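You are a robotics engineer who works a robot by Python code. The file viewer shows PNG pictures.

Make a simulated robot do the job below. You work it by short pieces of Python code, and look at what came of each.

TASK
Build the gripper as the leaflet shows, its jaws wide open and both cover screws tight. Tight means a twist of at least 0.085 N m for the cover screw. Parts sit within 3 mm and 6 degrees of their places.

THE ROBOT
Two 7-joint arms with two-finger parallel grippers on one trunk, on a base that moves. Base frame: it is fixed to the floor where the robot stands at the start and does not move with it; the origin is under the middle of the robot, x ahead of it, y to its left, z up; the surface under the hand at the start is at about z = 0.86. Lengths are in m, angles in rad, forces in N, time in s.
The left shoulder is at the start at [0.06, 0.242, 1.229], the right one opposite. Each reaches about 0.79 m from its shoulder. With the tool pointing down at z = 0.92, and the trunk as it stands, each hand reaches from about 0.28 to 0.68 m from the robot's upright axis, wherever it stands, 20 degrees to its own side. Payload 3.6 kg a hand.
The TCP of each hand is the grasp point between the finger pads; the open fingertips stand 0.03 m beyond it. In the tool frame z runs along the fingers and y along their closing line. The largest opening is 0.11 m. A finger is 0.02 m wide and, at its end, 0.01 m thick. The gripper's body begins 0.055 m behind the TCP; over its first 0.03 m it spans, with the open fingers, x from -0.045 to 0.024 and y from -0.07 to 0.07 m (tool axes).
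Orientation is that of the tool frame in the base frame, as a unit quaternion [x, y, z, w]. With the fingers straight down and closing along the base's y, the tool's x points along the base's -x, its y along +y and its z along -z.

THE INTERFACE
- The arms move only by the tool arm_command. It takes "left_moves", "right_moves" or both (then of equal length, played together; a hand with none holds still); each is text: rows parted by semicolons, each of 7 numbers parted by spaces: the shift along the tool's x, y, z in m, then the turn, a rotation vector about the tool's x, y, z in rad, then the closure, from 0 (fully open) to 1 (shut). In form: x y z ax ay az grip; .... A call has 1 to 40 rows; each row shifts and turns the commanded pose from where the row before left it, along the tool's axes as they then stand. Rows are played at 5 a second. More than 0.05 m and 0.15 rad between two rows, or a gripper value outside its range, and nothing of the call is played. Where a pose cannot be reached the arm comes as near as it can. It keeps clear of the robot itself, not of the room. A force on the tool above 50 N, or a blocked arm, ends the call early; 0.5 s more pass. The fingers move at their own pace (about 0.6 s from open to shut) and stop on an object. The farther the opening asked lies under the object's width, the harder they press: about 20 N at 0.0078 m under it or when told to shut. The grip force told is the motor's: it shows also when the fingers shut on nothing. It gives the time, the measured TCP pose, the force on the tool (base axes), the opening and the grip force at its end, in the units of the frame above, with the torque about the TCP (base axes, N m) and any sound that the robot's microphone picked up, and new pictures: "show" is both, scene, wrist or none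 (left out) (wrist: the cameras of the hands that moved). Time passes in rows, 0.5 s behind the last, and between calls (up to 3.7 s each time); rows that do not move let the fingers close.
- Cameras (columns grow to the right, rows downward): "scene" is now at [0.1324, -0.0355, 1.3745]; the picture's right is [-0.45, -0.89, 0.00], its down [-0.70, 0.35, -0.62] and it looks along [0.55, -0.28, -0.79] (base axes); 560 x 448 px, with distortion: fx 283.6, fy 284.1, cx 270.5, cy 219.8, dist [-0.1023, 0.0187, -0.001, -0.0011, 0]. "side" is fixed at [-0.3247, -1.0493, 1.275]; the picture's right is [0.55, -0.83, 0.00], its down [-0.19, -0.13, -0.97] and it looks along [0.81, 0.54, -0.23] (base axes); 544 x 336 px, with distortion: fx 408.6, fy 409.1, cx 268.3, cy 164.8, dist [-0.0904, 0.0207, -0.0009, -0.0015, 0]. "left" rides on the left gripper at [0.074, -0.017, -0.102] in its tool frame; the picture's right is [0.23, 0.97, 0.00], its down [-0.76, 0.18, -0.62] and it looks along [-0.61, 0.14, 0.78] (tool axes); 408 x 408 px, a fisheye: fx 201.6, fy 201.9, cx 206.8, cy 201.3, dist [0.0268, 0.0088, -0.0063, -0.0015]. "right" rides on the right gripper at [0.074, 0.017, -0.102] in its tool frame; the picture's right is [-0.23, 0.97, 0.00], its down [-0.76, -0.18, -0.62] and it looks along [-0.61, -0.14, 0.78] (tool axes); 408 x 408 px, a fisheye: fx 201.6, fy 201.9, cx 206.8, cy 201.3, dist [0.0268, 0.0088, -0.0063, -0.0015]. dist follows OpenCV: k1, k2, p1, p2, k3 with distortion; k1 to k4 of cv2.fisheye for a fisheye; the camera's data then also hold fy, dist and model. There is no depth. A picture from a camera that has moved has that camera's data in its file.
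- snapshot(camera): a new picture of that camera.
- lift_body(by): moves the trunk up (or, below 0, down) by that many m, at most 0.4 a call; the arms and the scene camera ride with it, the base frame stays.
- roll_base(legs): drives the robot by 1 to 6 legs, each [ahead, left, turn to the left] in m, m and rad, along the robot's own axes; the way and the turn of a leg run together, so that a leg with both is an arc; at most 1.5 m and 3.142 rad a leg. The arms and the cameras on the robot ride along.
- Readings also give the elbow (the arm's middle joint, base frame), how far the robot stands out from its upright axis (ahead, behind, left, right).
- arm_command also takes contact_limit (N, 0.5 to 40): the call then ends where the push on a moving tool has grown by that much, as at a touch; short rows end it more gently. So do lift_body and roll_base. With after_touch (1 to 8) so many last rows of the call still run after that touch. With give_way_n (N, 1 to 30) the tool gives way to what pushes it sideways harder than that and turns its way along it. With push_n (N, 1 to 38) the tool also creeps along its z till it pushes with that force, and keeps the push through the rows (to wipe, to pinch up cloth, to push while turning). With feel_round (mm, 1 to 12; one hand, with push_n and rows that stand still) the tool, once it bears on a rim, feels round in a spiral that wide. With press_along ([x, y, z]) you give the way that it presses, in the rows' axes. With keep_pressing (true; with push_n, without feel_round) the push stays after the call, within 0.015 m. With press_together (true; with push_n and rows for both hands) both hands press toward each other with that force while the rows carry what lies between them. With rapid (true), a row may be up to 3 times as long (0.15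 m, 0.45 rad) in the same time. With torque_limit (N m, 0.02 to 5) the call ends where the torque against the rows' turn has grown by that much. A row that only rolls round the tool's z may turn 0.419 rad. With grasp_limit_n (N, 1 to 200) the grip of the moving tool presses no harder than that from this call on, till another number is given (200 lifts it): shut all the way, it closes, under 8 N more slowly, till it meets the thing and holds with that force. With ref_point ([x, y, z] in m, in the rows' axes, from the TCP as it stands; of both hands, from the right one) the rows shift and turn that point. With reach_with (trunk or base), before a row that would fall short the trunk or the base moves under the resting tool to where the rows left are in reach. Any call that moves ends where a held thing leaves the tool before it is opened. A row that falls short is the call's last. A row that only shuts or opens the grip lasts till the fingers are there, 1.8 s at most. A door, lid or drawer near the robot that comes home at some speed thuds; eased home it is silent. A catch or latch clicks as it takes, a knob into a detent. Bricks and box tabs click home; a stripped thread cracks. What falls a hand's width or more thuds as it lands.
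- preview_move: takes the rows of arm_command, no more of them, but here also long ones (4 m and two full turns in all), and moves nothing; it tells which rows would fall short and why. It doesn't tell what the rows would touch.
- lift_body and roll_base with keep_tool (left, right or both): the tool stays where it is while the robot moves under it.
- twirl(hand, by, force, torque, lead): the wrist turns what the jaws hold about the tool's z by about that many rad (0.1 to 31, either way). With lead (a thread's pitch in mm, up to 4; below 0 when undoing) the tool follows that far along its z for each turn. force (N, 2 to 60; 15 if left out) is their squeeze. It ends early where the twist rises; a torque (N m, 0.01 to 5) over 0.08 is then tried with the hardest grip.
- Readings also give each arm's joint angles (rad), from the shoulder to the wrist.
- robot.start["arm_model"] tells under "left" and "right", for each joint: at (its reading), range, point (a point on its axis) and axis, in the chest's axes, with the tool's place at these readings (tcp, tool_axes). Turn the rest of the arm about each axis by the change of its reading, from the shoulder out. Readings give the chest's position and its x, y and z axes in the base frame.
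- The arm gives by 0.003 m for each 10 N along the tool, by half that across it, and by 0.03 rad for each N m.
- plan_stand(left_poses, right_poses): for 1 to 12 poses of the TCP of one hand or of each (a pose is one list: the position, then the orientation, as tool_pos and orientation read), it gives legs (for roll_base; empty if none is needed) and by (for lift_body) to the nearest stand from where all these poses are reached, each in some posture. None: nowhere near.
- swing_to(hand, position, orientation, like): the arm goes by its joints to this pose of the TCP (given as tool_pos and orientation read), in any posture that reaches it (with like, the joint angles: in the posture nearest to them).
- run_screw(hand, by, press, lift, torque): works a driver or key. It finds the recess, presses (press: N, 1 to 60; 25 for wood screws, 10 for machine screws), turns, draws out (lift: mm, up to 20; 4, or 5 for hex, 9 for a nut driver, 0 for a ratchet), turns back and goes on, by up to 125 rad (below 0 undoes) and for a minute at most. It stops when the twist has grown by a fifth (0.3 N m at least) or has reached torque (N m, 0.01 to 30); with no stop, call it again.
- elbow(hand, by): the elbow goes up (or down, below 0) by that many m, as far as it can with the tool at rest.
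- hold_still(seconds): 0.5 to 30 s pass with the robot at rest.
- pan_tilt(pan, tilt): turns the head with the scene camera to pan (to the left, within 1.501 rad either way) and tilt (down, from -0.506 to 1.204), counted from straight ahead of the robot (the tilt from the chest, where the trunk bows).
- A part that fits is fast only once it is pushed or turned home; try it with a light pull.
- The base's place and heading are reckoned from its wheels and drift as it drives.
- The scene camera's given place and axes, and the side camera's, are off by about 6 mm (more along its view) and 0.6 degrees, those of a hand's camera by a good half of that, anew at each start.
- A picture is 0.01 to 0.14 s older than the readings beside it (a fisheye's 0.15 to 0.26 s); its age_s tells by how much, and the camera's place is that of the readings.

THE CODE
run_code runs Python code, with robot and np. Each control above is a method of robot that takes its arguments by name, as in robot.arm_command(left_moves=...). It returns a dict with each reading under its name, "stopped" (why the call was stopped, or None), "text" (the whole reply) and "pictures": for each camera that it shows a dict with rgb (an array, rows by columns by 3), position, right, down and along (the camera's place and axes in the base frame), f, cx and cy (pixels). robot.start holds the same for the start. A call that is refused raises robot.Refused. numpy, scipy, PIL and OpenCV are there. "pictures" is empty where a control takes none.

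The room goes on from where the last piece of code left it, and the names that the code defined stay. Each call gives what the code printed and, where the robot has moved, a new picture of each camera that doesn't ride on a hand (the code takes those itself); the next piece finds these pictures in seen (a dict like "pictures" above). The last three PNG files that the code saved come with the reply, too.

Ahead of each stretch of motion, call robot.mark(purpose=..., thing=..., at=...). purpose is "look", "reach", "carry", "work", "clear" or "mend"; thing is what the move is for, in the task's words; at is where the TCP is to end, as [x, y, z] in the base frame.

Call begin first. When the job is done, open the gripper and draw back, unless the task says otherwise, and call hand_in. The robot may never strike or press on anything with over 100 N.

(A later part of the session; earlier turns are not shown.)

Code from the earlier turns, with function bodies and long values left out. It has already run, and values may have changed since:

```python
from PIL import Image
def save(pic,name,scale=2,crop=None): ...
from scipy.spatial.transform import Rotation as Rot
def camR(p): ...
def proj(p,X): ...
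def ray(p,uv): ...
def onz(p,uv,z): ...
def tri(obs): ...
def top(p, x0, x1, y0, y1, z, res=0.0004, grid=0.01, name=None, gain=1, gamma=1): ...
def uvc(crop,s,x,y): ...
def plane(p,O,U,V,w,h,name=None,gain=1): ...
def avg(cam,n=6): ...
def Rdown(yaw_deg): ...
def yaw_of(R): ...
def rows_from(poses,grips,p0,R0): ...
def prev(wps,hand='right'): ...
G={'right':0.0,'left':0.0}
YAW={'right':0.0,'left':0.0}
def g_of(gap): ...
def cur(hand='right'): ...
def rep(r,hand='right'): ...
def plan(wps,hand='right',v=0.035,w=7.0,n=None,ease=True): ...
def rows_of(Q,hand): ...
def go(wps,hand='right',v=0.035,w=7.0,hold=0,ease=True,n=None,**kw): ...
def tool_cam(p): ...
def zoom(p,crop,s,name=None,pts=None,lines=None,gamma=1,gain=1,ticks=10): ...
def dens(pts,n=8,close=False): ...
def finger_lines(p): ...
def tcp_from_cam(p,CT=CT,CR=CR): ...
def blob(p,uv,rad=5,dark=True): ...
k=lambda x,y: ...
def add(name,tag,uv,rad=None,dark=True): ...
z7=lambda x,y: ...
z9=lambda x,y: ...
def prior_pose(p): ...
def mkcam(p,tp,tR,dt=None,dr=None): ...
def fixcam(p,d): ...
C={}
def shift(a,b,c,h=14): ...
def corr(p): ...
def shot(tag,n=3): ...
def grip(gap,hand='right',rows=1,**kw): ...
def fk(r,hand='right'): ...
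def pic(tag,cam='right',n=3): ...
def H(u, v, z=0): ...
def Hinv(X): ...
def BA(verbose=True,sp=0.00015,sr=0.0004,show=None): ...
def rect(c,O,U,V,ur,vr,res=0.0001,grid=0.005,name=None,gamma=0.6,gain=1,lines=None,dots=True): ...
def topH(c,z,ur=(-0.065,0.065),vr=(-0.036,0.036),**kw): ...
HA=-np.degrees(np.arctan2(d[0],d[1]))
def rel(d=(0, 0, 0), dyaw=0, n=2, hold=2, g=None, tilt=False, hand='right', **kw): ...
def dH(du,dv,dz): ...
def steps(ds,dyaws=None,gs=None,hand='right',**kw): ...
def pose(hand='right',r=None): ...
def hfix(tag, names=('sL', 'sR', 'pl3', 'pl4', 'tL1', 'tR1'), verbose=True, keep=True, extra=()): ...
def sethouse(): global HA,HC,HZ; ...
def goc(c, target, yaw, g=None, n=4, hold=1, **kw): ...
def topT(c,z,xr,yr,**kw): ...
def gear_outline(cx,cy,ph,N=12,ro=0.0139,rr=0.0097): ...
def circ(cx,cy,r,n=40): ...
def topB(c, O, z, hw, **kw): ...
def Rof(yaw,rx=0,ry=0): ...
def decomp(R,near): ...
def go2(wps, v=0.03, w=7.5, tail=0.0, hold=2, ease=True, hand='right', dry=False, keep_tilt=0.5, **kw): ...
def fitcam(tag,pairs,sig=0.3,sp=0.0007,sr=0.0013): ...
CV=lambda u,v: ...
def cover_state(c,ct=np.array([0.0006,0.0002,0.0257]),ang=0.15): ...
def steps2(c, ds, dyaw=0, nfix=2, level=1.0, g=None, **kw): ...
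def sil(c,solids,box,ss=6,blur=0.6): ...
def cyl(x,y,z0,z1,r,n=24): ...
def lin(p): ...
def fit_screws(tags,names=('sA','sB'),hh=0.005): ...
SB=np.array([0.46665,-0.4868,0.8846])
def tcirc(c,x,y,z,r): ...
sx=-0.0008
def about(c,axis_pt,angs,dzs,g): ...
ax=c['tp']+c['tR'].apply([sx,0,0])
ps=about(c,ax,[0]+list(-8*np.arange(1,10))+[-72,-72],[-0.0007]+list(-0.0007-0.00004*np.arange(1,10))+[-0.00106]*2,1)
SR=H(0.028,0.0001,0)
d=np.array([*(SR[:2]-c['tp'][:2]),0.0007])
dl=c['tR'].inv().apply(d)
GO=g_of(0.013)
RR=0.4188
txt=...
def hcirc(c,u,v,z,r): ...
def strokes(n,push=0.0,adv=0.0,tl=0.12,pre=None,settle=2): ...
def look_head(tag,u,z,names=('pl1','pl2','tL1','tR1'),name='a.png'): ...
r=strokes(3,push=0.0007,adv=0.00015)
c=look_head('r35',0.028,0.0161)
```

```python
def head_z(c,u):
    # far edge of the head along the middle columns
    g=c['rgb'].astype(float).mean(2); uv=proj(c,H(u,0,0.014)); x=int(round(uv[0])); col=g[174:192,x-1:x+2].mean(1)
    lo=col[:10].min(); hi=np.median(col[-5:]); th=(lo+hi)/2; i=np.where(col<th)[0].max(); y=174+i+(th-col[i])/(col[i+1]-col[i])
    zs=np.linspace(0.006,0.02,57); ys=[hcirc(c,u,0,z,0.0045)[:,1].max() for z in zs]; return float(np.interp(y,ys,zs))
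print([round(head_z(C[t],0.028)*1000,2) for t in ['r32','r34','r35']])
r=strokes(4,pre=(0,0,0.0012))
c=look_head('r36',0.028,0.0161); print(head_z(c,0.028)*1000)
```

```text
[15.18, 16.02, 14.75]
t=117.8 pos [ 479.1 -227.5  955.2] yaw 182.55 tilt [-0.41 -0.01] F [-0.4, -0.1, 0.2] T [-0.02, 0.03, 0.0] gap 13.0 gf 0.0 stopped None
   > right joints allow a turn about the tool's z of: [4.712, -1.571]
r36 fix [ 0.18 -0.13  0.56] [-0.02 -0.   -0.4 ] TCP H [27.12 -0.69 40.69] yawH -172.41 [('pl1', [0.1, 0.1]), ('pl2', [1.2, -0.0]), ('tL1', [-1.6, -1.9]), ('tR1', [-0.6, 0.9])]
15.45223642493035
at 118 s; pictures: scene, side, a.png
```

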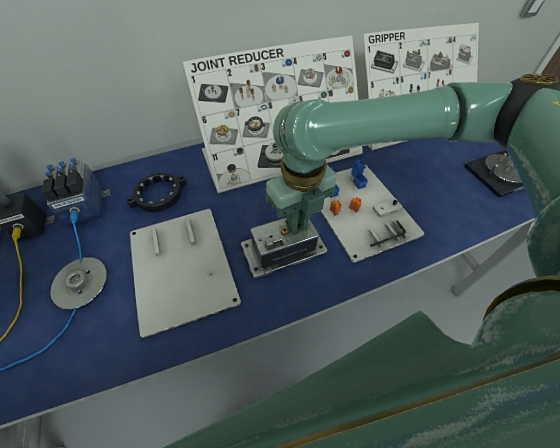

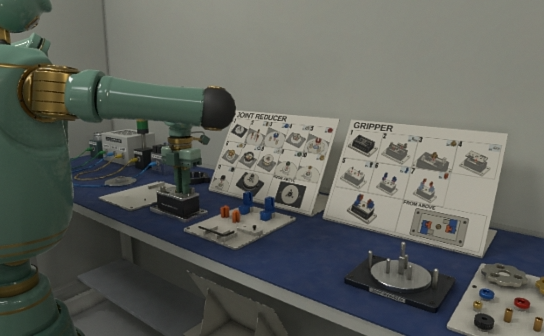

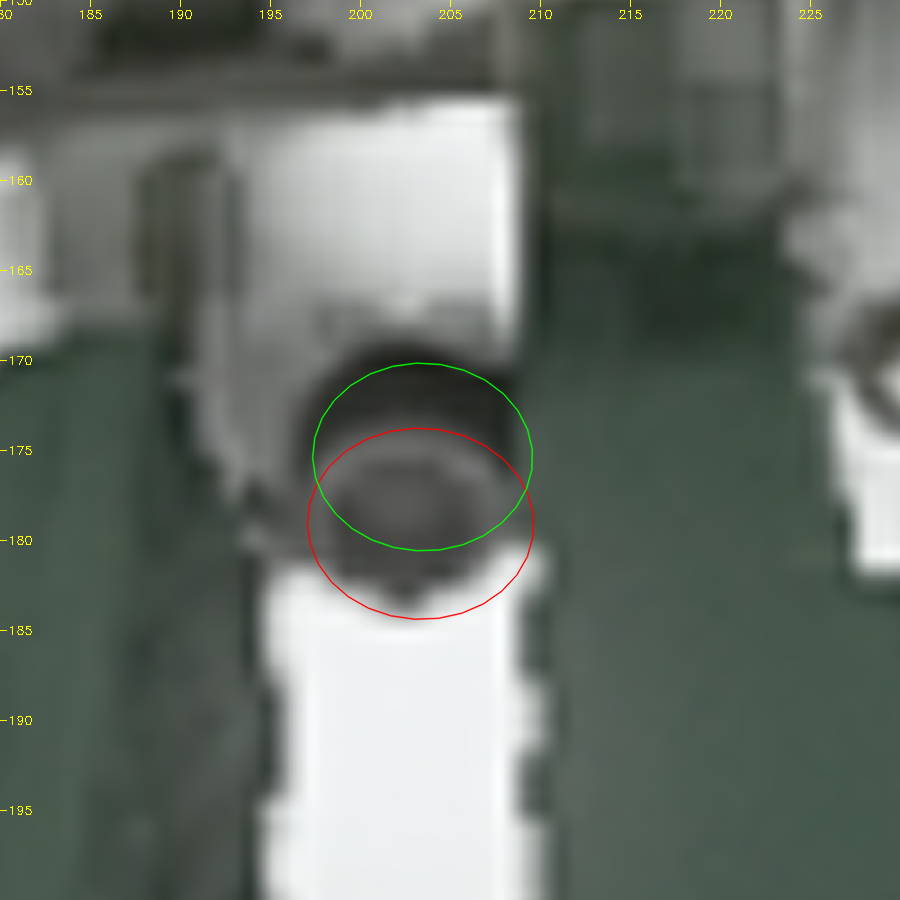

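```python
r=rep(robot.hold_still(seconds=0.5))
c=look_head('r36b',0.028,0.0161); print(head_z(c,0.028)*1000)
ims=[topH(C[t],0.006,ur=(0.0,0.06),vr=(-0.02,0.03),res=0.00008,gamma=0.6) for t in ['r34','r36b']]
Image.fromarray(np.hstack(ims)).save('b.png')
```

```text
t=118.3 pos [ 479.  -228.3  955.4] yaw 182.31 tilt [-0.37 -0.03] F [0.2, -1.1, 0.0] T [-0.04, 0.0, 0.02] gap 13.0 gf 0.1 stopped None
r36b fix [ 0.41  0.53 -0.06] [ 0.02 -0.    0.03] TCP H [27.32 -0.54 40.27] yawH -172.23 [('pl1', [-0.1, -0.1]), ('pl2', [-0.2, -0.1]), ('tL1', [0.0, 0.2]), ('tR1', [0.1, -0.1])]
13.659370181074284
at 118 s; pictures: scene, side, a.png, b.png
```

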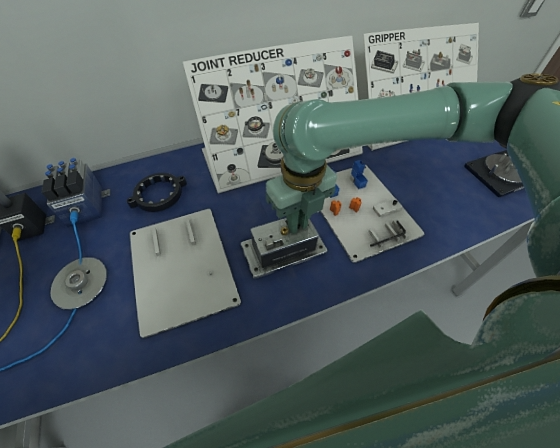

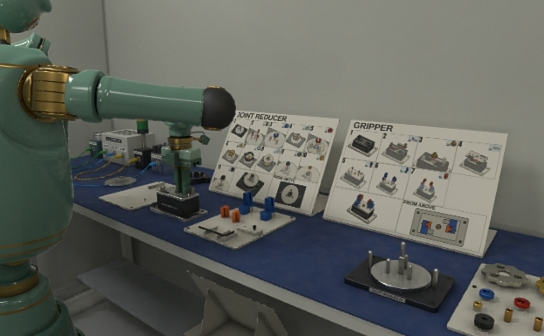

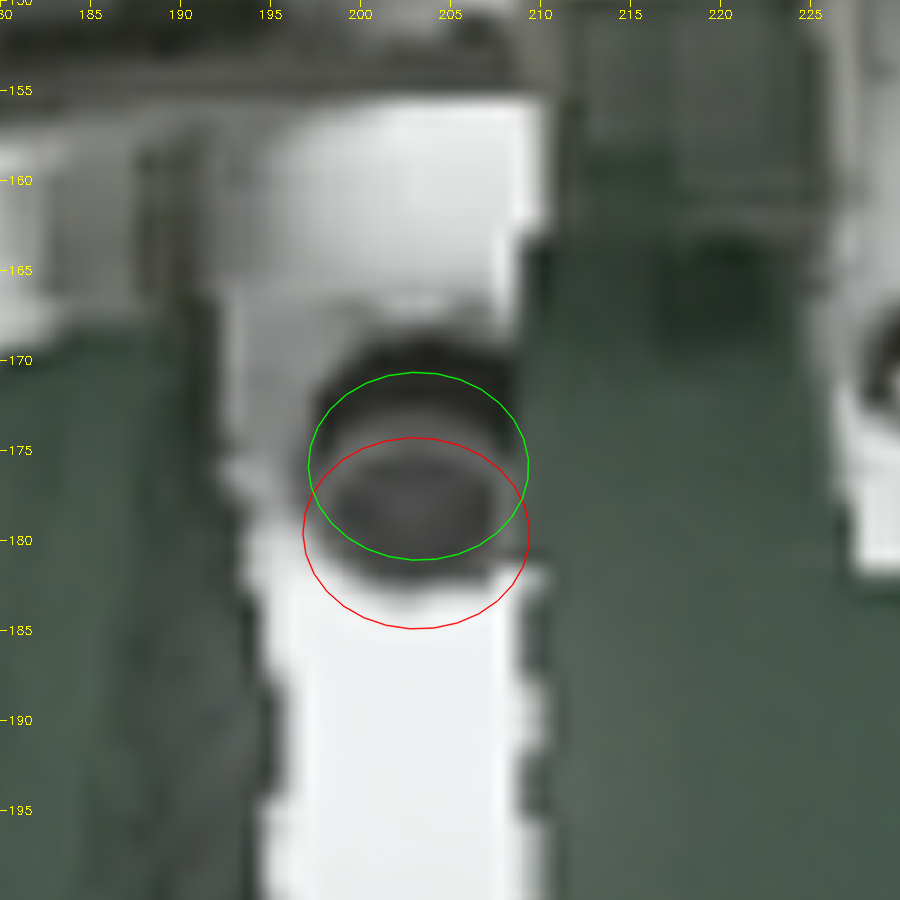

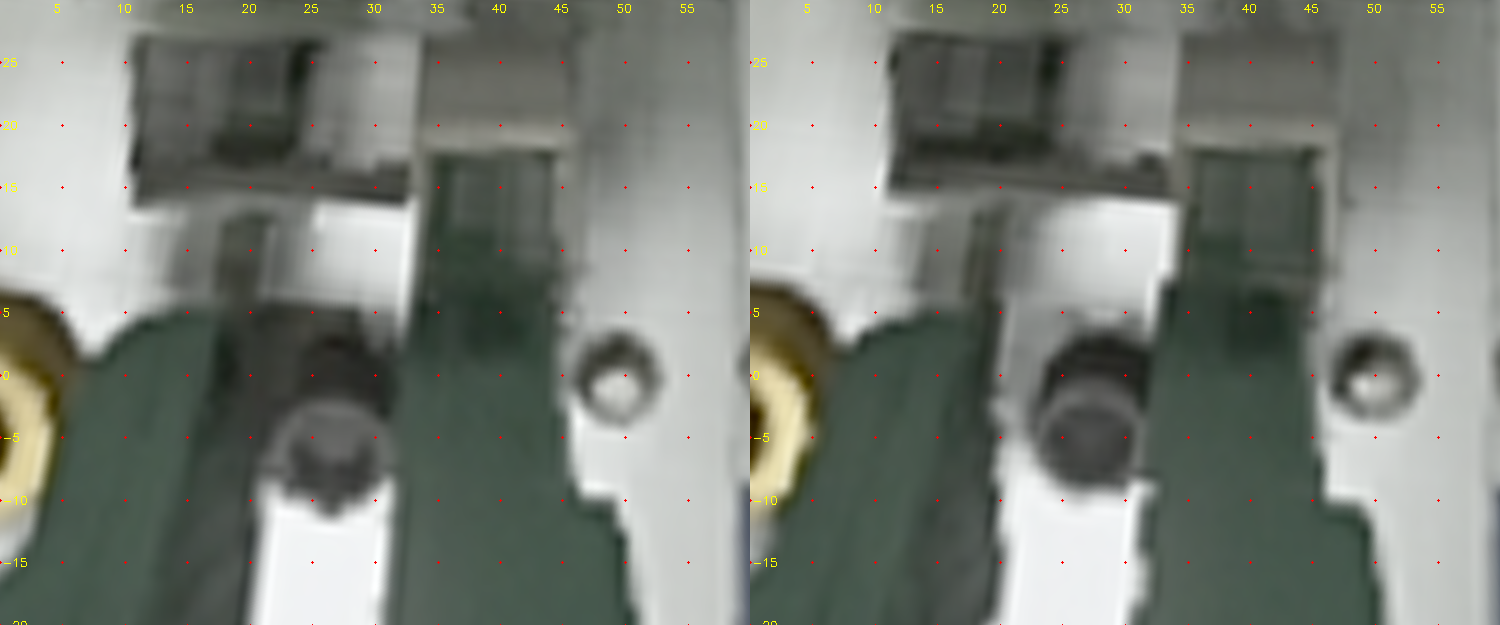

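```python
def pre_to(c,u,z,gain=0.7):
    d=H(u,0,z)-c['tp']; d[:2]*=gain; return c['tR'].inv().apply(d)
r=strokes(4,pre=pre_to(C['r36b'],0.028,0.0388),settle=4)
c=look_head('r37',0.028,0.0161); print(head_z(c,0.028)*1000)
```

```text
t=128.2 pos [ 480.5 -229.4  954.5] yaw 182.39 tilt [-0.27  0.09] F [0.0, 0.1, -0.3] T [0.02, -0.05, -0.04] gap 12.9 gf 0.1 stopped None
   > right joints allow a turn about the tool's z of: [4.712, -1.571]
r37 fix [-0.1  -0.46 -0.02] [-0.01  0.01  0.05] TCP H [29.24  0.62 39.41] yawH -172.12 [('pl1', [0.1, -0.1]), ('pl2', [-0.2, -0.1]), ('tL1', [0.3, 0.2]), ('tR1', [0.2, 0.0])]
13.698592589395801
at 128 s; pictures: scene, side, a.png
```

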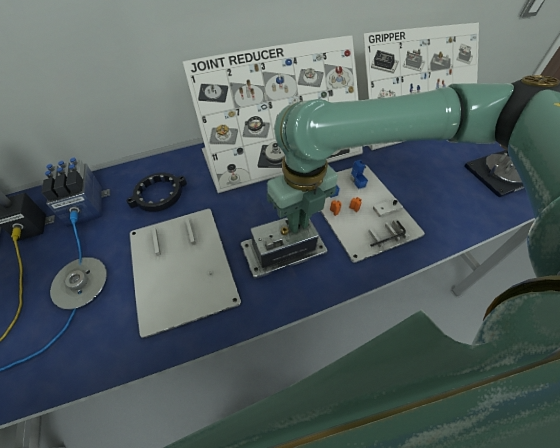

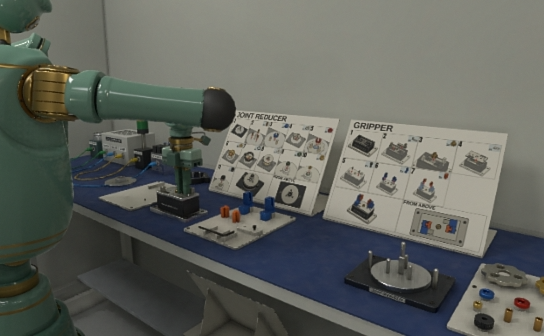

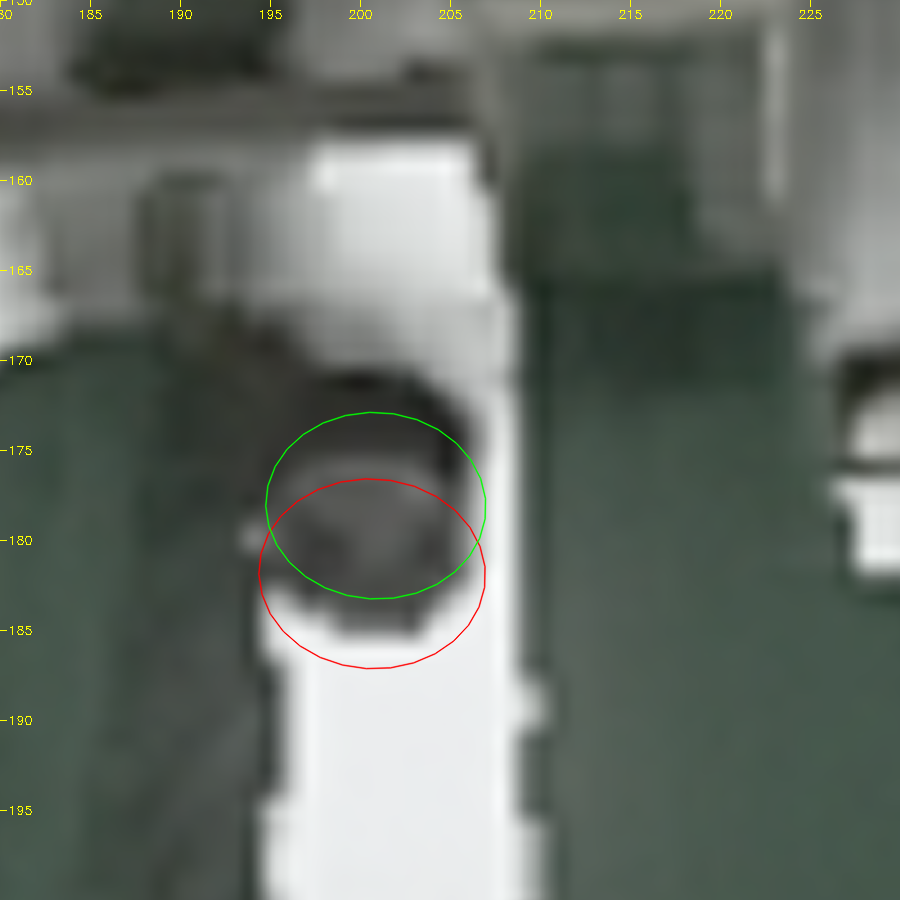

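```python
c=C['r37']; zt=0.0390
for i in range(2):
    r=strokes(4,pre=pre_to(c,0.028,zt,gain=0.4),settle=4,tl=0.1)
    if r['stopped']: break
    c=look_head('r38_%d'%i,0.028,0.0161); print('head',head_z(c,0.028)*1000); zt-=0.0007
```

```text
t=138.3 pos [ 479.4 -228.6  953.6] yaw 182.40 tilt [-0.34 -0.05] F [0.0, 0.0, -0.7] T [-0.01, 0.0, 0.02] gap 12.8 gf 0.1 stopped None
   > right joints allow a turn about the tool's z of: [4.712, -1.571]
r38_0 fix [ 0.27  0.5  -0.07] [0.01 0.   0.02] TCP H [27.54 -0.25 38.45] yawH -172.14 [('pl1', [-0.0, -0.1]), ('pl2', [-0.3, -0.0]), ('tL1', [0.0, 0.1]), ('tR1', [0.2, 0.0])]
head 12.714753853324062
t=148.2 pos [ 479.8 -229.1  953.3] yaw 182.67 tilt [-0.42  0.19] F [0.2, -0.8, 0.5] T [0.0, 0.01, 0.03] gap 12.9 gf 0.0 stopped None
   > right joints allow a turn about the tool's z of: [4.538, -1.571]
r38_1 fix [0.48 0.48 0.2 ] [0.02 0.   0.03] TCP H [28.07  0.35 38.43] yawH -171.86 [('pl1', [-0.0, -0.2]), ('pl2', [-0.3, -0.2]), ('tL1', [-0.0, 0.4]), ('tR1', [0.2, 0.1])]
head 11.879131993645249
at 148 s; pictures: scene, side, a.png
```

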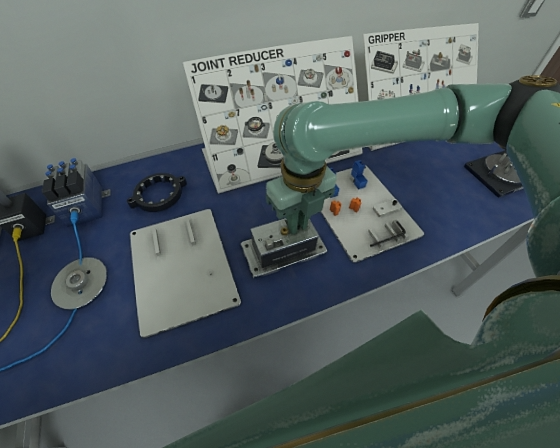

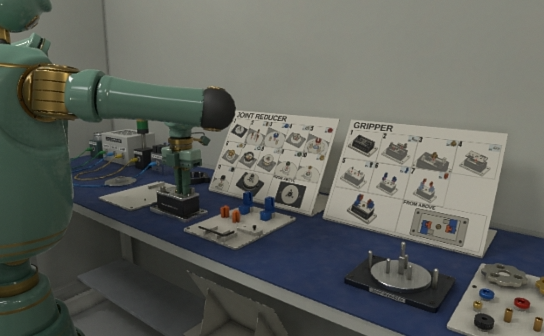

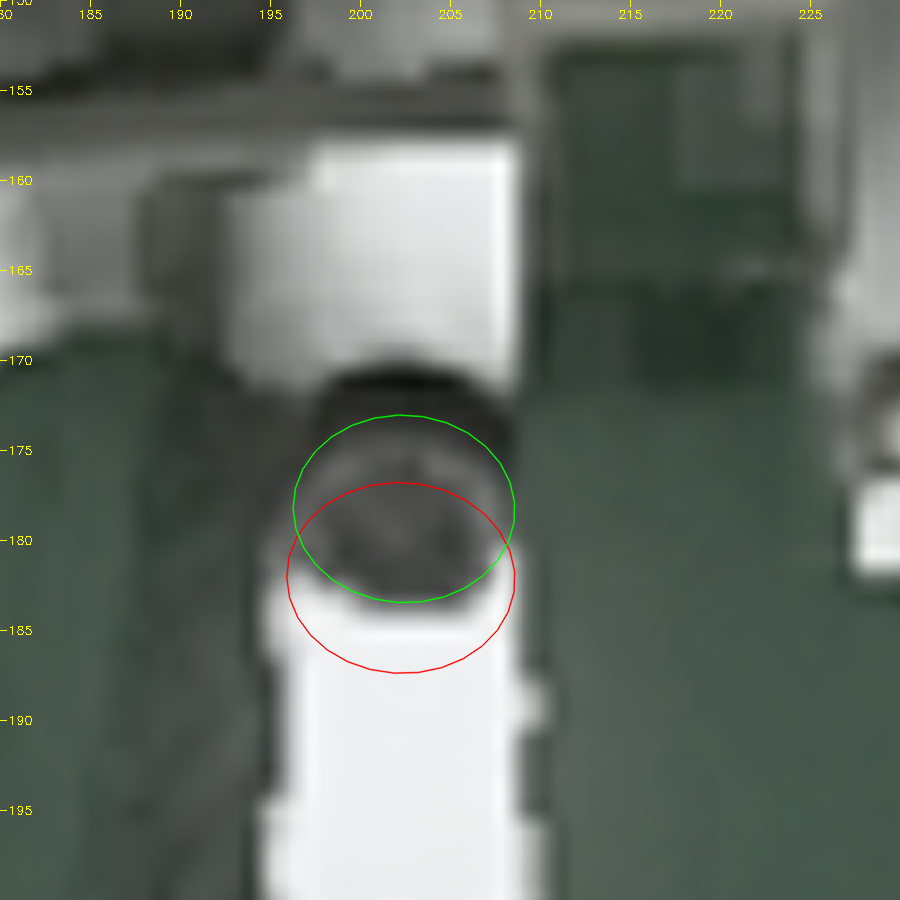

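```python
r=strokes(4,pre=pre_to(C['r38_1'],0.028,0.0376,gain=0.3),settle=4,tl=0.07)
print(r['text'][-600:])
c=look_head('r39',0.028,0.0161) if not r['stopped'] else None
if c: print('head',head_z(c,0.028)*1000)
```

```text
t=158.1 pos [ 479.8 -229.7  953.5] yaw 182.46 tilt [-0.3  -0.09] F [0.1, 0.5, 0.1] T [0.05, 0.0, 0.02] gap 12.7 gf 0.1 stopped None
   > right joints allow a turn about the tool's z of: [4.712, -1.571]
 0.5, 0.1]
right_mean force: [-0.22, 0.06, 0.07]
right_torque: [0.05, 0.0, 0.02]
right_finger_gap: 0.0127
right_gripper_force: 0.1
right_joint angles: [1.485, 0.937, -1.635, 2.072, 1.895, -1.726, -1.506]
right_elbow: [0.3389, -0.4788, 1.1876]
right joints allow a turn about the tool's z of: [4.712, -1.571]
trunk travel left (down, up): [-0.346, 0.417]
robot x, y, heading: [0.0782, -0.0013, -0.004]
stands out: [0.506, 0.302, 0.603, 0.54]
chest position: [0.1151, -0.0007, 1.2328]
chest axes: [[0.994, -0.0024, -0.1096], [0.0024, 1.0, 0.0], [0.1096, -0.0003, 0.994]]
head pan, tilt: [-0.464, 0.904]
r39 fix [ 0.87  0.38 -0.42] [ 0.   -0.01  0.02] TCP H [28.71  0.88 38.01] yawH -172.08 [('pl1', [0.0, -0.2]), ('pl2', [-0.3, -0.1]), ('tL1', [0.0, -0.0]), ('tR1', [0.1, 0.0])]
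head 11.843703774778307
at 158 s; pictures: scene, side, a.png
```

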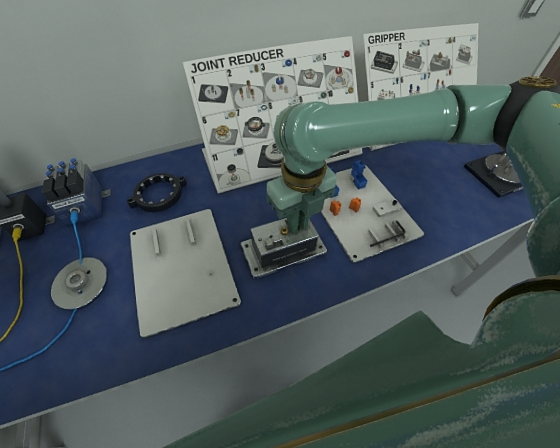

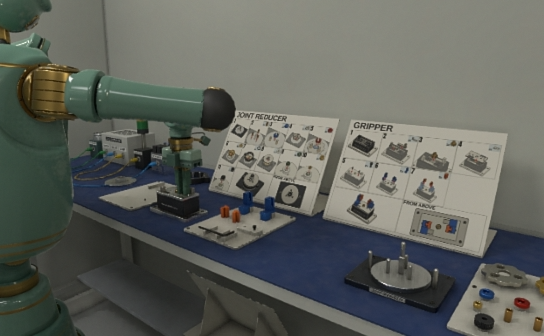

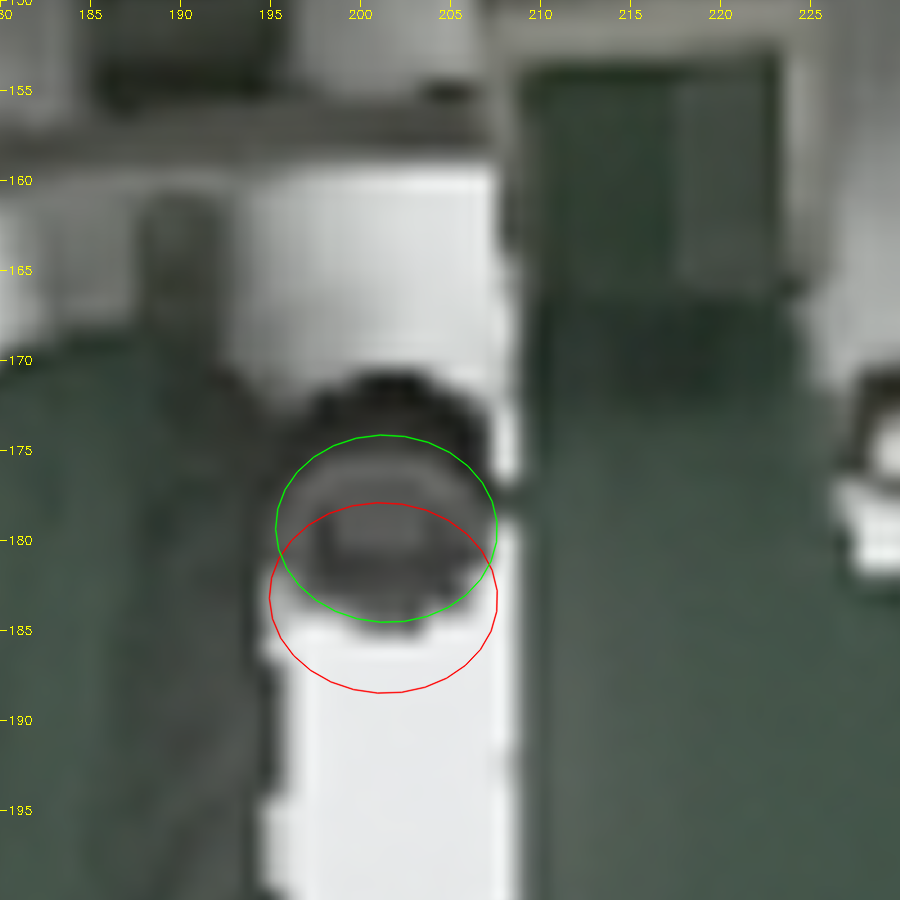

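```python
r=robot.arm_command(right_moves='0 0 0.0004 0 0 0 %.4f; 0 0 0 0 0 0 1'%GO); G['right']=1; rep(r)
for i in range(3):
    r=robot.arm_command(right_moves='0 0 0 0 0 %.4f 1'%RR); YAW['right']-=24; rep(r)
c=shot('r40'); zoom(c,(180,150,230,200),18,'a.png',gamma=0.45,ticks=5);
```

```text
t=158.8 pos [ 479.9 -228.5  953.7] yaw 182.39 tilt [-0.25 -0.12] F [0.5, 0.2, 1.9] T [-0.02, 0.0, -0.01] gap 8.7 gf 20.2 stopped None
   > right joints allow a turn about the tool's z of: [4.712, -1.571]
t=159.4 pos [ 481.2 -227.8  953. ] yaw 158.59 tilt [-0.33  0.  ] F [-1.6, 0.6, 1.1] T [0.02, -0.02, 0.02] gap 9.1 gf 20.1 stopped None
   > right joints allow a turn about the tool's z of: [4.189, -1.92]
t=160.0 pos [ 481.3 -229.4  953.3] yaw 134.60 tilt [-0.36  0.05] F [-0.6, -0.4, -0.2] T [-0.03, 0.04, -0.03] gap 9.2 gf 19.5 stopped None
   > right joints allow a turn about the tool's z of: [3.84, -2.443]
t=160.7 pos [ 480.5 -228.8  953.6] yaw 110.45 tilt [-0.17  0.24] F [-0.3, 1.1, 0.0] T [0.02, -0.03, -0.03] gap 8.3 gf 20.1 stopped None
   > right joints allow a turn about the tool's z of: [3.316, -2.793]
at 161 s; pictures: scene, side, a.png
```

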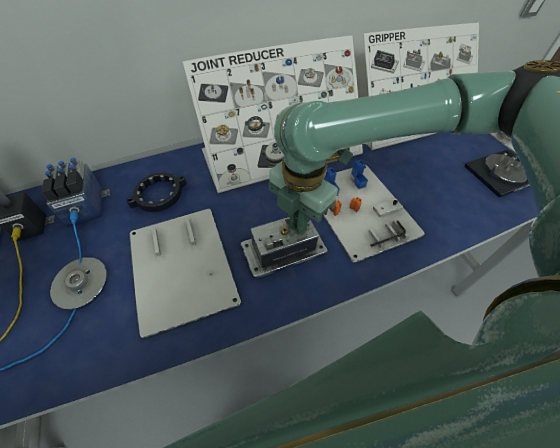

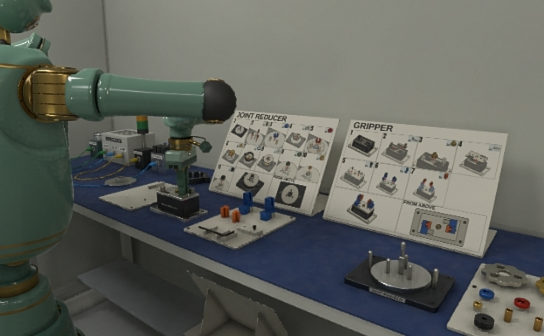

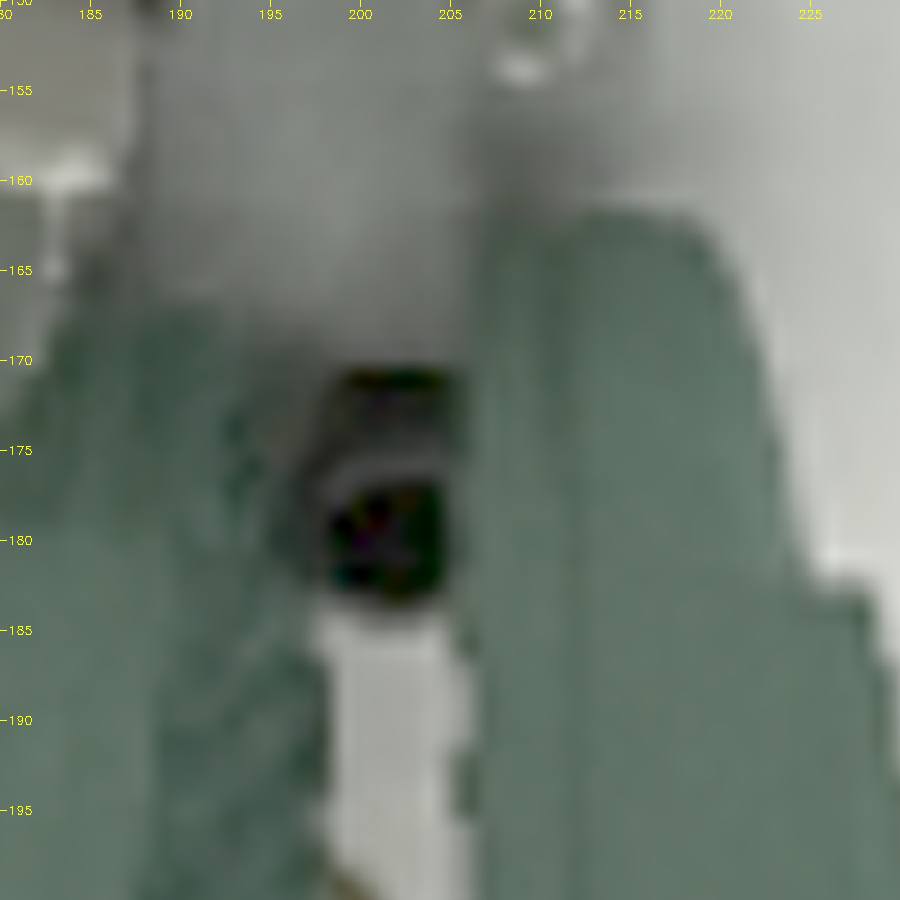

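```python
def back(n=3,a=RR,close=True):
    txt='0 0 0 0 0 0 %.4f; '%GO+'; '.join(['0 0 0 0 0 %.4f %.4f'%(-a,GO)]*n)+('; 0 0 0 0 0 0 1' if close else '')
    r=robot.arm_command(right_moves=txt); G['right']=1 if close else GO; YAW['right']+=np.degrees(a*n); return rep(r)
back()
r=robot.arm_command(right_moves='; '.join(['0 0 0 0 0 0.08 1']*15),torque_limit=0.1); YAW['right']=150; rep(r)
```

```text
t=162.4 pos [ 481.1 -228.8  953.9] yaw 182.65 tilt [-0.05 -0.13] F [1.3, -0.1, 0.0] T [0.01, 0.01, -0.01] gap 9.2 gf 20.0 stopped None
   > right joints allow a turn about the tool's z of: [4.712, -1.571]
t=166.9 pos [ 481.2 -228.5  953.3] yaw 113.96 tilt [-0.03  0.12] F [2.4, 2.4, 1.0] T [0.08, -0.09, 0.03] gap 8.5 gf 19.9 stopped None
   > right joints allow a turn about the tool's z of: [3.491, -2.793]
at 167 s; pictures: scene, side
```

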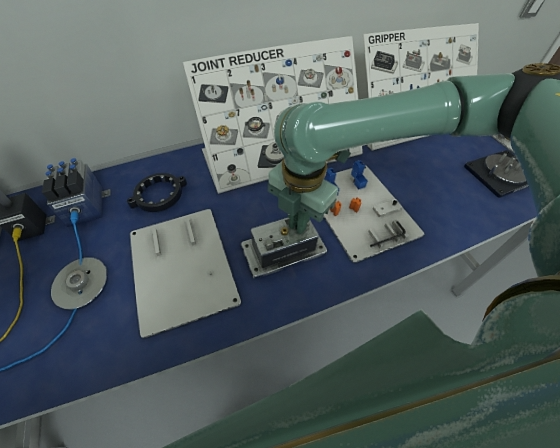

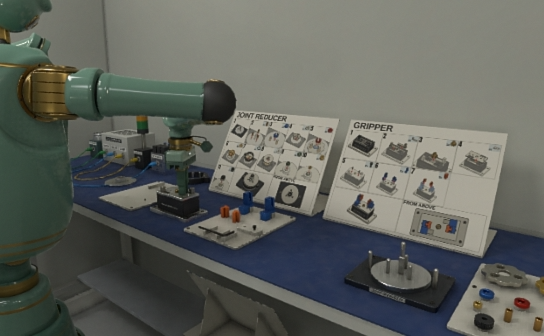

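```python
def back_look(tag,u,a):
    txt='0 0 0 0 0 0 %.4f; '%GO+'; '.join(['0 0 0 0 0 %.4f %.4f'%(-a/3,GO)]*3)+'; 0 0 0 0 0 0 %.4f'%GO*4
    r=robot.arm_command(right_moves=txt); G['right']=GO; YAW['right']=182.5; rep(r)
    c=shot(tag); return hfix(tag,('pl1','pl2','tL1','tR1') if u>0 else ('pl4','pl1','pl2','tL1'),keep=False)
def headview(t,u,z=0.0113): return topH(C[t],z,ur=(u-0.008,u+0.008),vr=(-0.008,0.01),res=0.00004,gamma=0.6,gain=2.0,grid=0.004)
c=back_look('r41',0.028,1.2); print(head_z(c,0.028)*1000)
Image.fromarray(np.hstack([headview(t,0.028) for t in ['r38_1','r39','r41']])).save('a.png')
```

```text
t=168.9 pos [ 480.1 -228.6  953.6] yaw 182.59 tilt [-0.31  0.28] F [0.4, -0.3, 1.0] T [-0.03, 0.03, -0.03] gap 12.7 gf 0.0 stopped None
   > right joints allow a turn about the tool's z of: [4.712, -1.571]
r41 fix [ 0.24 -0.29 -0.78] [-0.   -0.01  0.04] TCP H [28.31  0.48 37.8 ] yawH -171.93 [('pl1', [0.1, -0.2]), ('pl2', [-0.2, 0.1]), ('tL1', [0.3, 0.1]), ('tR1', [0.1, -0.1])]
11.089244799721746
at 169 s; pictures: scene, side, a.png
```

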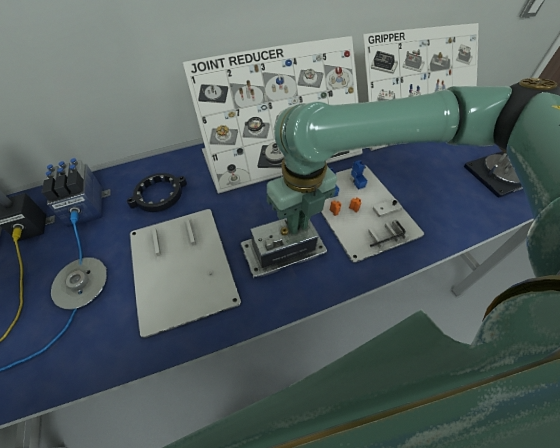

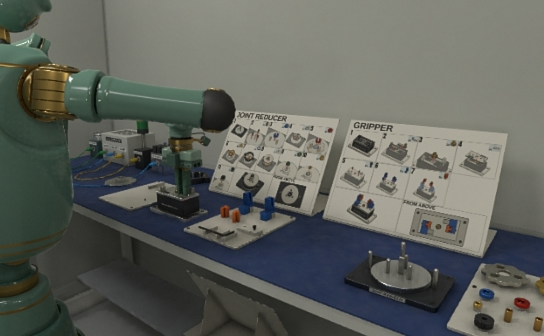

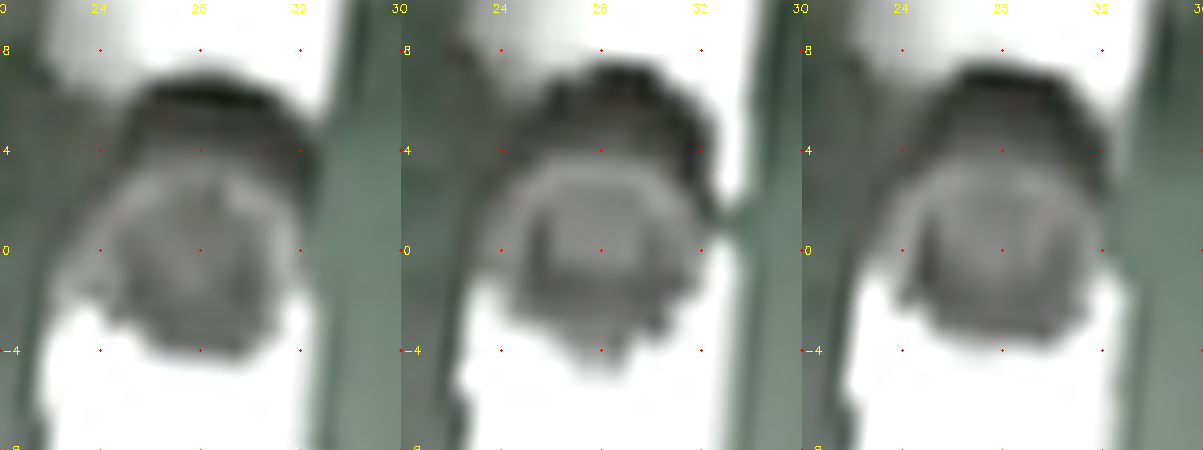

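```python
def fwd(tl,step=0.1396,n=9):
    r=robot.arm_command(right_moves='; '.join(['0 0 0 0 0 %.4f 1'%step]*n),torque_limit=tl); YAW['right']=146; return rep(r)
r=robot.arm_command(right_moves='0 0 0.0004 0 0 0 %.4f; 0 0 0 0 0 0 1'%GO); G['right']=1; rep(r)
for i in range(4):
    r=fwd(0.06)
    if r['stopped']: break
    back()
```

```text
t=169.8 pos [ 479.  -228.8  951.8] yaw 182.47 tilt [-0.34  0.23] F [-0.3, -0.3, -0.1] T [-0.03, 0.02, 0.01] gap 9.0 gf 19.7 stopped None
   > right joints allow a turn about the tool's z of: [4.538, -1.571]
t=171.0 pos [ 480.7 -228.4  952.6] yaw 165.83 tilt [-0.19  0.32] F [-0.4, -0.5, 1.5] T [-0.04, 0.02, -0.03] gap 8.4 gf 20.2 stopped stopped in row 3 (right hand): the torque grew by the amount asked; the commanded pose is now the measured one
   > right joints allow a turn about the tool's z of: [4.363, -1.745]
   > stopped in row 3 (right hand): the torque grew by the amount asked; the commanded pose is now the measured one
at 171 s; pictures: scene, side
```

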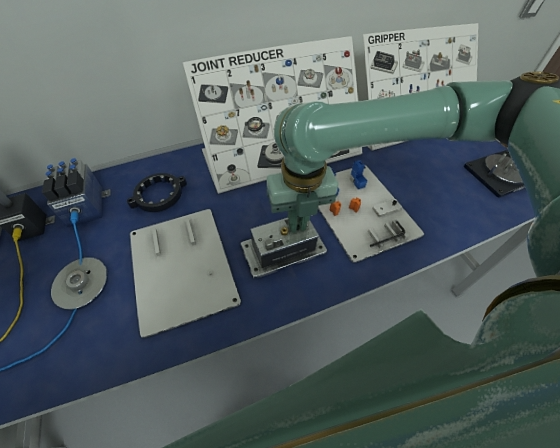

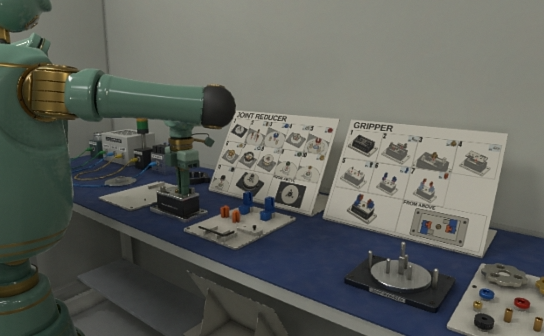

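```python
def room(): 
    _,y=cur(); return np.radians(y-HA-116)
def turn_to(tl,step=0.05,maxa=9):
    a=min(room(),maxa); n=int(np.ceil(a/step)); r=robot.arm_command(right_moves='; '.join(['0 0 0 0 0 %.4f 1'%(a/n)]*n),torque_limit=tl); YAW['right']=146; return rep(r)
r=turn_to(0.11)
```

```text
t=177.0 pos [ 480.2 -230.4  952.8] yaw 110.70 tilt [-0.38  0.26] F [-1.0, -1.1, 0.4] T [0.0, 0.03, -0.04] gap 8.4 gf 19.5 stopped None
   > right joints allow a turn about the tool's z of: [3.316, -2.793]
at 177 s; pictures: scene, side
```

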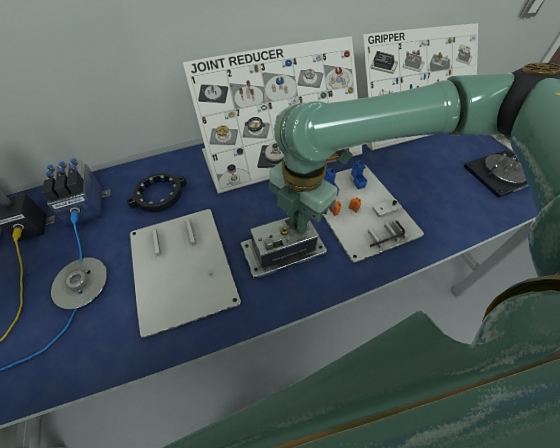

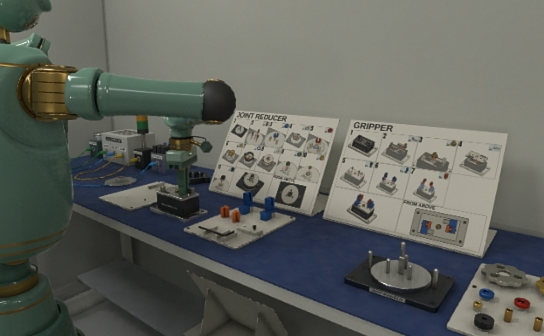

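```python
back()
r=robot.arm_command(right_moves='; '.join(['0 0 0 0 0 %.4f 1'%(RR*0.75)]*4),torque_limit=0.11); YAW['right']=146; rep(r)
```

```text
t=179.0 pos [ 479.7 -229.   952.7] yaw 182.51 tilt [-0.33  0.43] F [-0.2, -1.0, 0.4] T [-0.06, -0.03, -0.01] gap 8.8 gf 20.2 stopped None
   > right joints allow a turn about the tool's z of: [4.712, -1.571]
t=180.6 pos [ 479.3 -228.5  952.4] yaw 110.41 tilt [-0.17  0.3 ] F [-0.8, -1.0, 1.7] T [0.01, 0.0, 0.0] gap 8.7 gf 19.5 stopped None
   > right joints allow a turn about the tool's z of: [3.316, -2.793]
at 181 s; pictures: scene, side
```

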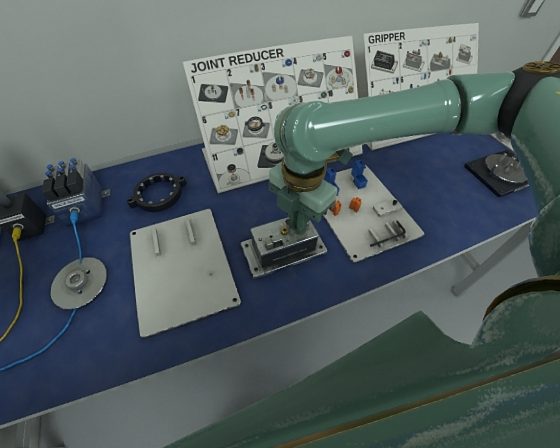

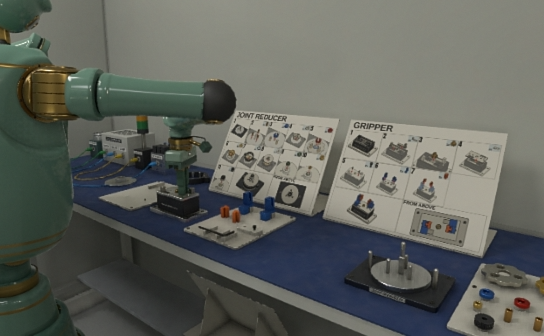

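```python
for i in range(4):
    back()
    r=robot.arm_command(right_moves='; '.join(['0 0 0 0 0 %.4f 1'%(RR*0.5)]*6),torque_limit=0.09); YAW['right']=146; rep(r)
    if r['stopped']: break
```

```text
t=182.5 pos [ 480.4 -229.4  952.8] yaw 182.76 tilt [-0.38  0.35] F [0.1, -0.1, 0.6] T [0.02, 0.04, 0.0] gap 9.1 gf 19.7 stopped None
   > right joints allow a turn about the tool's z of: [4.712, -1.571]
t=184.5 pos [ 479.5 -229.4  952.5] yaw 110.53 tilt [0.14 0.37] F [0.9, -1.4, -0.2] T [-0.01, -0.01, 0.01] gap 8.6 gf 20.1 stopped None
   > right joints allow a turn about the tool's z of: [3.316, -2.793]
t=186.2 pos [ 481.4 -228.6  953.3] yaw 182.63 tilt [-0.19  0.3 ] F [0.0, 0.9, 2.0] T [-0.03, -0.02, 0.01] gap 9.2 gf 19.6 stopped None
   > right joints allow a turn about the tool's z of: [4.712, -1.571]
t=188.2 pos [ 480.4 -228.4  953.1] yaw 110.56 tilt [-0.36  0.3 ] F [-1.3, 0.3, 1.0] T [-0.03, 0.03, 0.05] gap 8.5 gf 20.1 stopped None
   > right joints allow a turn about the tool's z of: [3.316, -2.793]
t=190.2 pos [ 479.3 -229.   952.1] yaw 182.60 tilt [-0.33  0.3 ] F [-1.3, -1.1, 1.0] T [-0.04, 0.05, -0.02] gap 9.0 gf 20.1 stopped None
   > right joints allow a turn about the tool's z of: [4.712, -1.571]
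t=192.2 pos [ 480.9 -228.1  953.5] yaw 110.70 tilt [0.  0.4] F [-0.2, -0.4, -0.1] T [0.02, -0.03, 0.02] gap 8.4 gf 20.1 stopped None
   > right joints allow a turn about the tool's z of: [3.316, -2.793]
t=194.1 pos [ 480.2 -228.8  953.7] yaw 182.39 tilt [-0.09  0.08] F [-0.1, -1.3, 0.7] T [-0.04, 0.02, -0.02] gap 9.1 gf 20.0 stopped None
   > right joints allow a turn about the tool's z of: [4.712, -1.571]
t=196.3 pos [ 479.8 -227.8  952.6] yaw 110.45 tilt [-0.02  0.54] F [-1.4, -0.9, -0.6] T [0.0, 0.01, 0.01] gap 8.8 gf 20.2 stopped None
   > right joints allow a turn about the tool's z of: [3.316, -2.793]
at 196 s; pictures: scene, side
```

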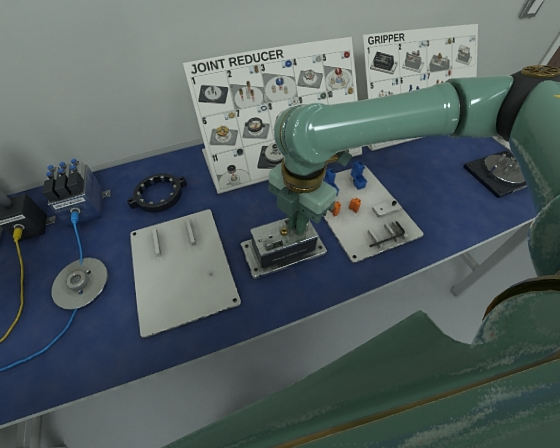

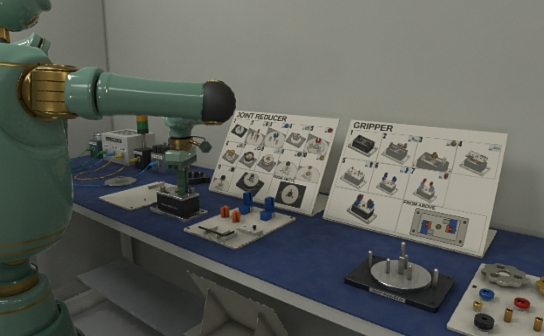

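```python
r=robot.arm_command(right_moves='0 0 0 0 0 0 %.4f'%GO); G['right']=GO
r=robot.arm_command(right_moves='; '.join(['0 0 0 0 0 %.4f %.4f'%(-RR/3,GO)]*9)+'; 0 0 0 0 0 0 %.4f'%GO*3,torque_limit=0.045); YAW['right']=170; rep(r)
if not r['stopped']:
    c=shot('r42'); c=hfix('r42',('pl1','pl2','tL1','tR1'),keep=False); print(head_z(c,0.028)*1000)
    Image.fromarray(np.hstack([headview(t,0.028) for t in ['r39','r41','r42']])).save('a.png')
```

```text
t=199.6 pos [ 481.1 -228.9  953.4] yaw 182.49 tilt [-0.2   0.18] F [0.5, 0.3, -0.2] T [0.02, -0.03, 0.02] gap 12.6 gf 0.1 stopped None
   > right joints allow a turn about the tool's z of: [4.712, -1.571]
r42 fix [ 0.12  0.15 -0.64] [ 0.01 -0.01  0.05] TCP H [28.11  1.31 37.77] yawH -172.02 [('pl1', [-0.0, -0.2]), ('pl2', [-0.3, 0.0]), ('tL1', [0.4, 0.2]), ('tR1', [0.1, -0.2])]
11.085027608450362
at 200 s; pictures: scene, side, a.png
```

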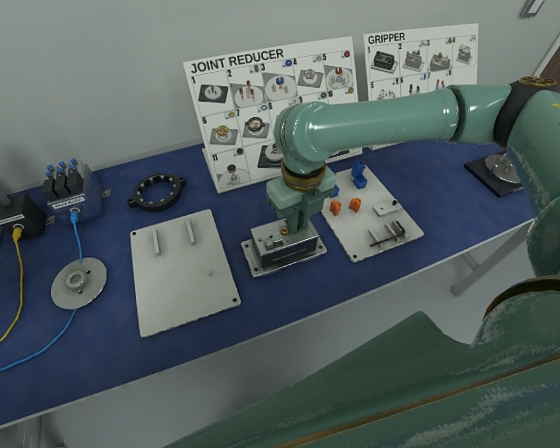

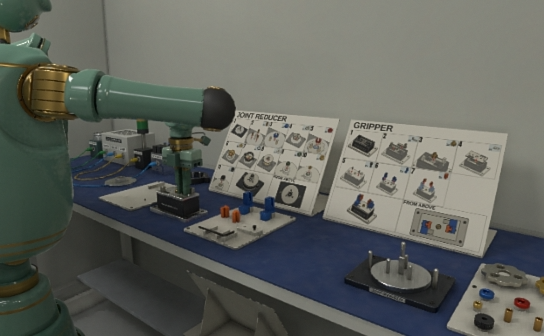

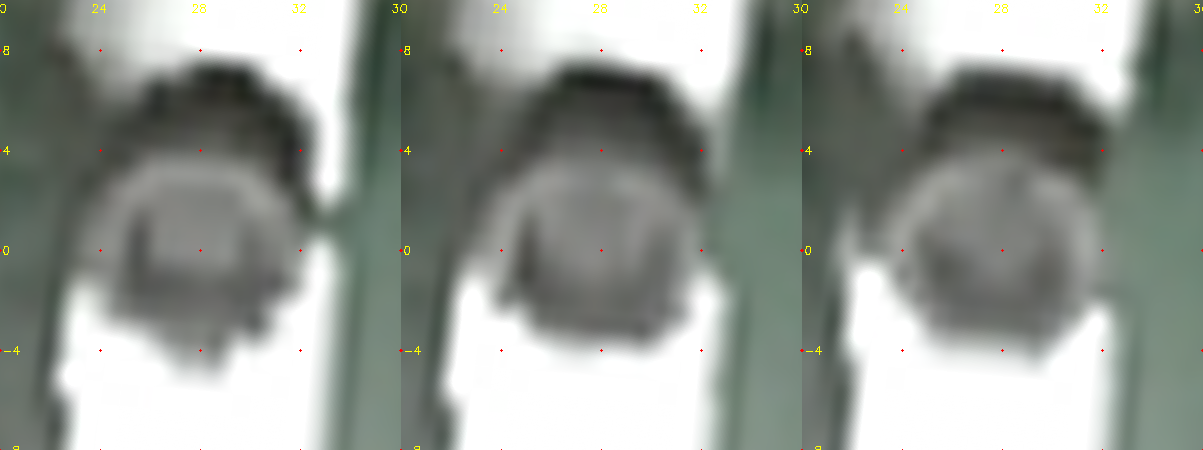

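```python
p0,_=cur()
robot.mark(purpose='clear',thing='cover screw',at=[p0[0],p0[1],0.975])
steps([(0,0,0.004),(0,0,0.008),(0,0,0.012)])
robot.mark(purpose='reach',thing='cover screw',at=list(SB+[0,0,0.026]))
go2([(0.476,-0.29,0.988,181,g_of(0.018)),(0.469,-0.46,0.965,178,g_of(0.022)),(SB[0],SB[1],0.922,178,g_of(0.022))],v=0.03,tail=0.008,hold=2)
c=shot('r43'); save(c,'a.png',3)
zoom(c,(140,135,250,210),10,'b.png',gamma=0.7,lines=[proj(c,np.array([[s_[0]+0.0044*np.cos(a),s_[1]+0.0044*np.sin(a),s_[2]] for a in np.linspace(0,6.3,30)])) for s_ in (SB,)]);
```

```text
t=200.6 pos [ 480.3 -228.2  976.3] yaw 182.50 tilt [-0.11  0.21] F [-0.4, 0.2, 0.6] T [-0.01, -0.01, 0.03] gap 12.6 gf 0.1 stopped None
   > right joints allow a turn about the tool's z of: [4.712, -1.571]
   moved [-0.75  0.7  22.87] asked [ 0.  0. 24.] H [27.65  0.38 61.28] yawH -172.06
t=204.5 pos [ 466.4 -486.7  921.6] yaw 178.02 tilt [0.19 0.22] F [0.3, -0.2, 0.0] T [0.04, 0.01, 0.01] gap 22.4 gf 0.0 stopped None
   > right joints allow a turn about the tool's z of: [5.236, -0.524]
at 205 s; pictures: scene, side, a.png, b.png
```

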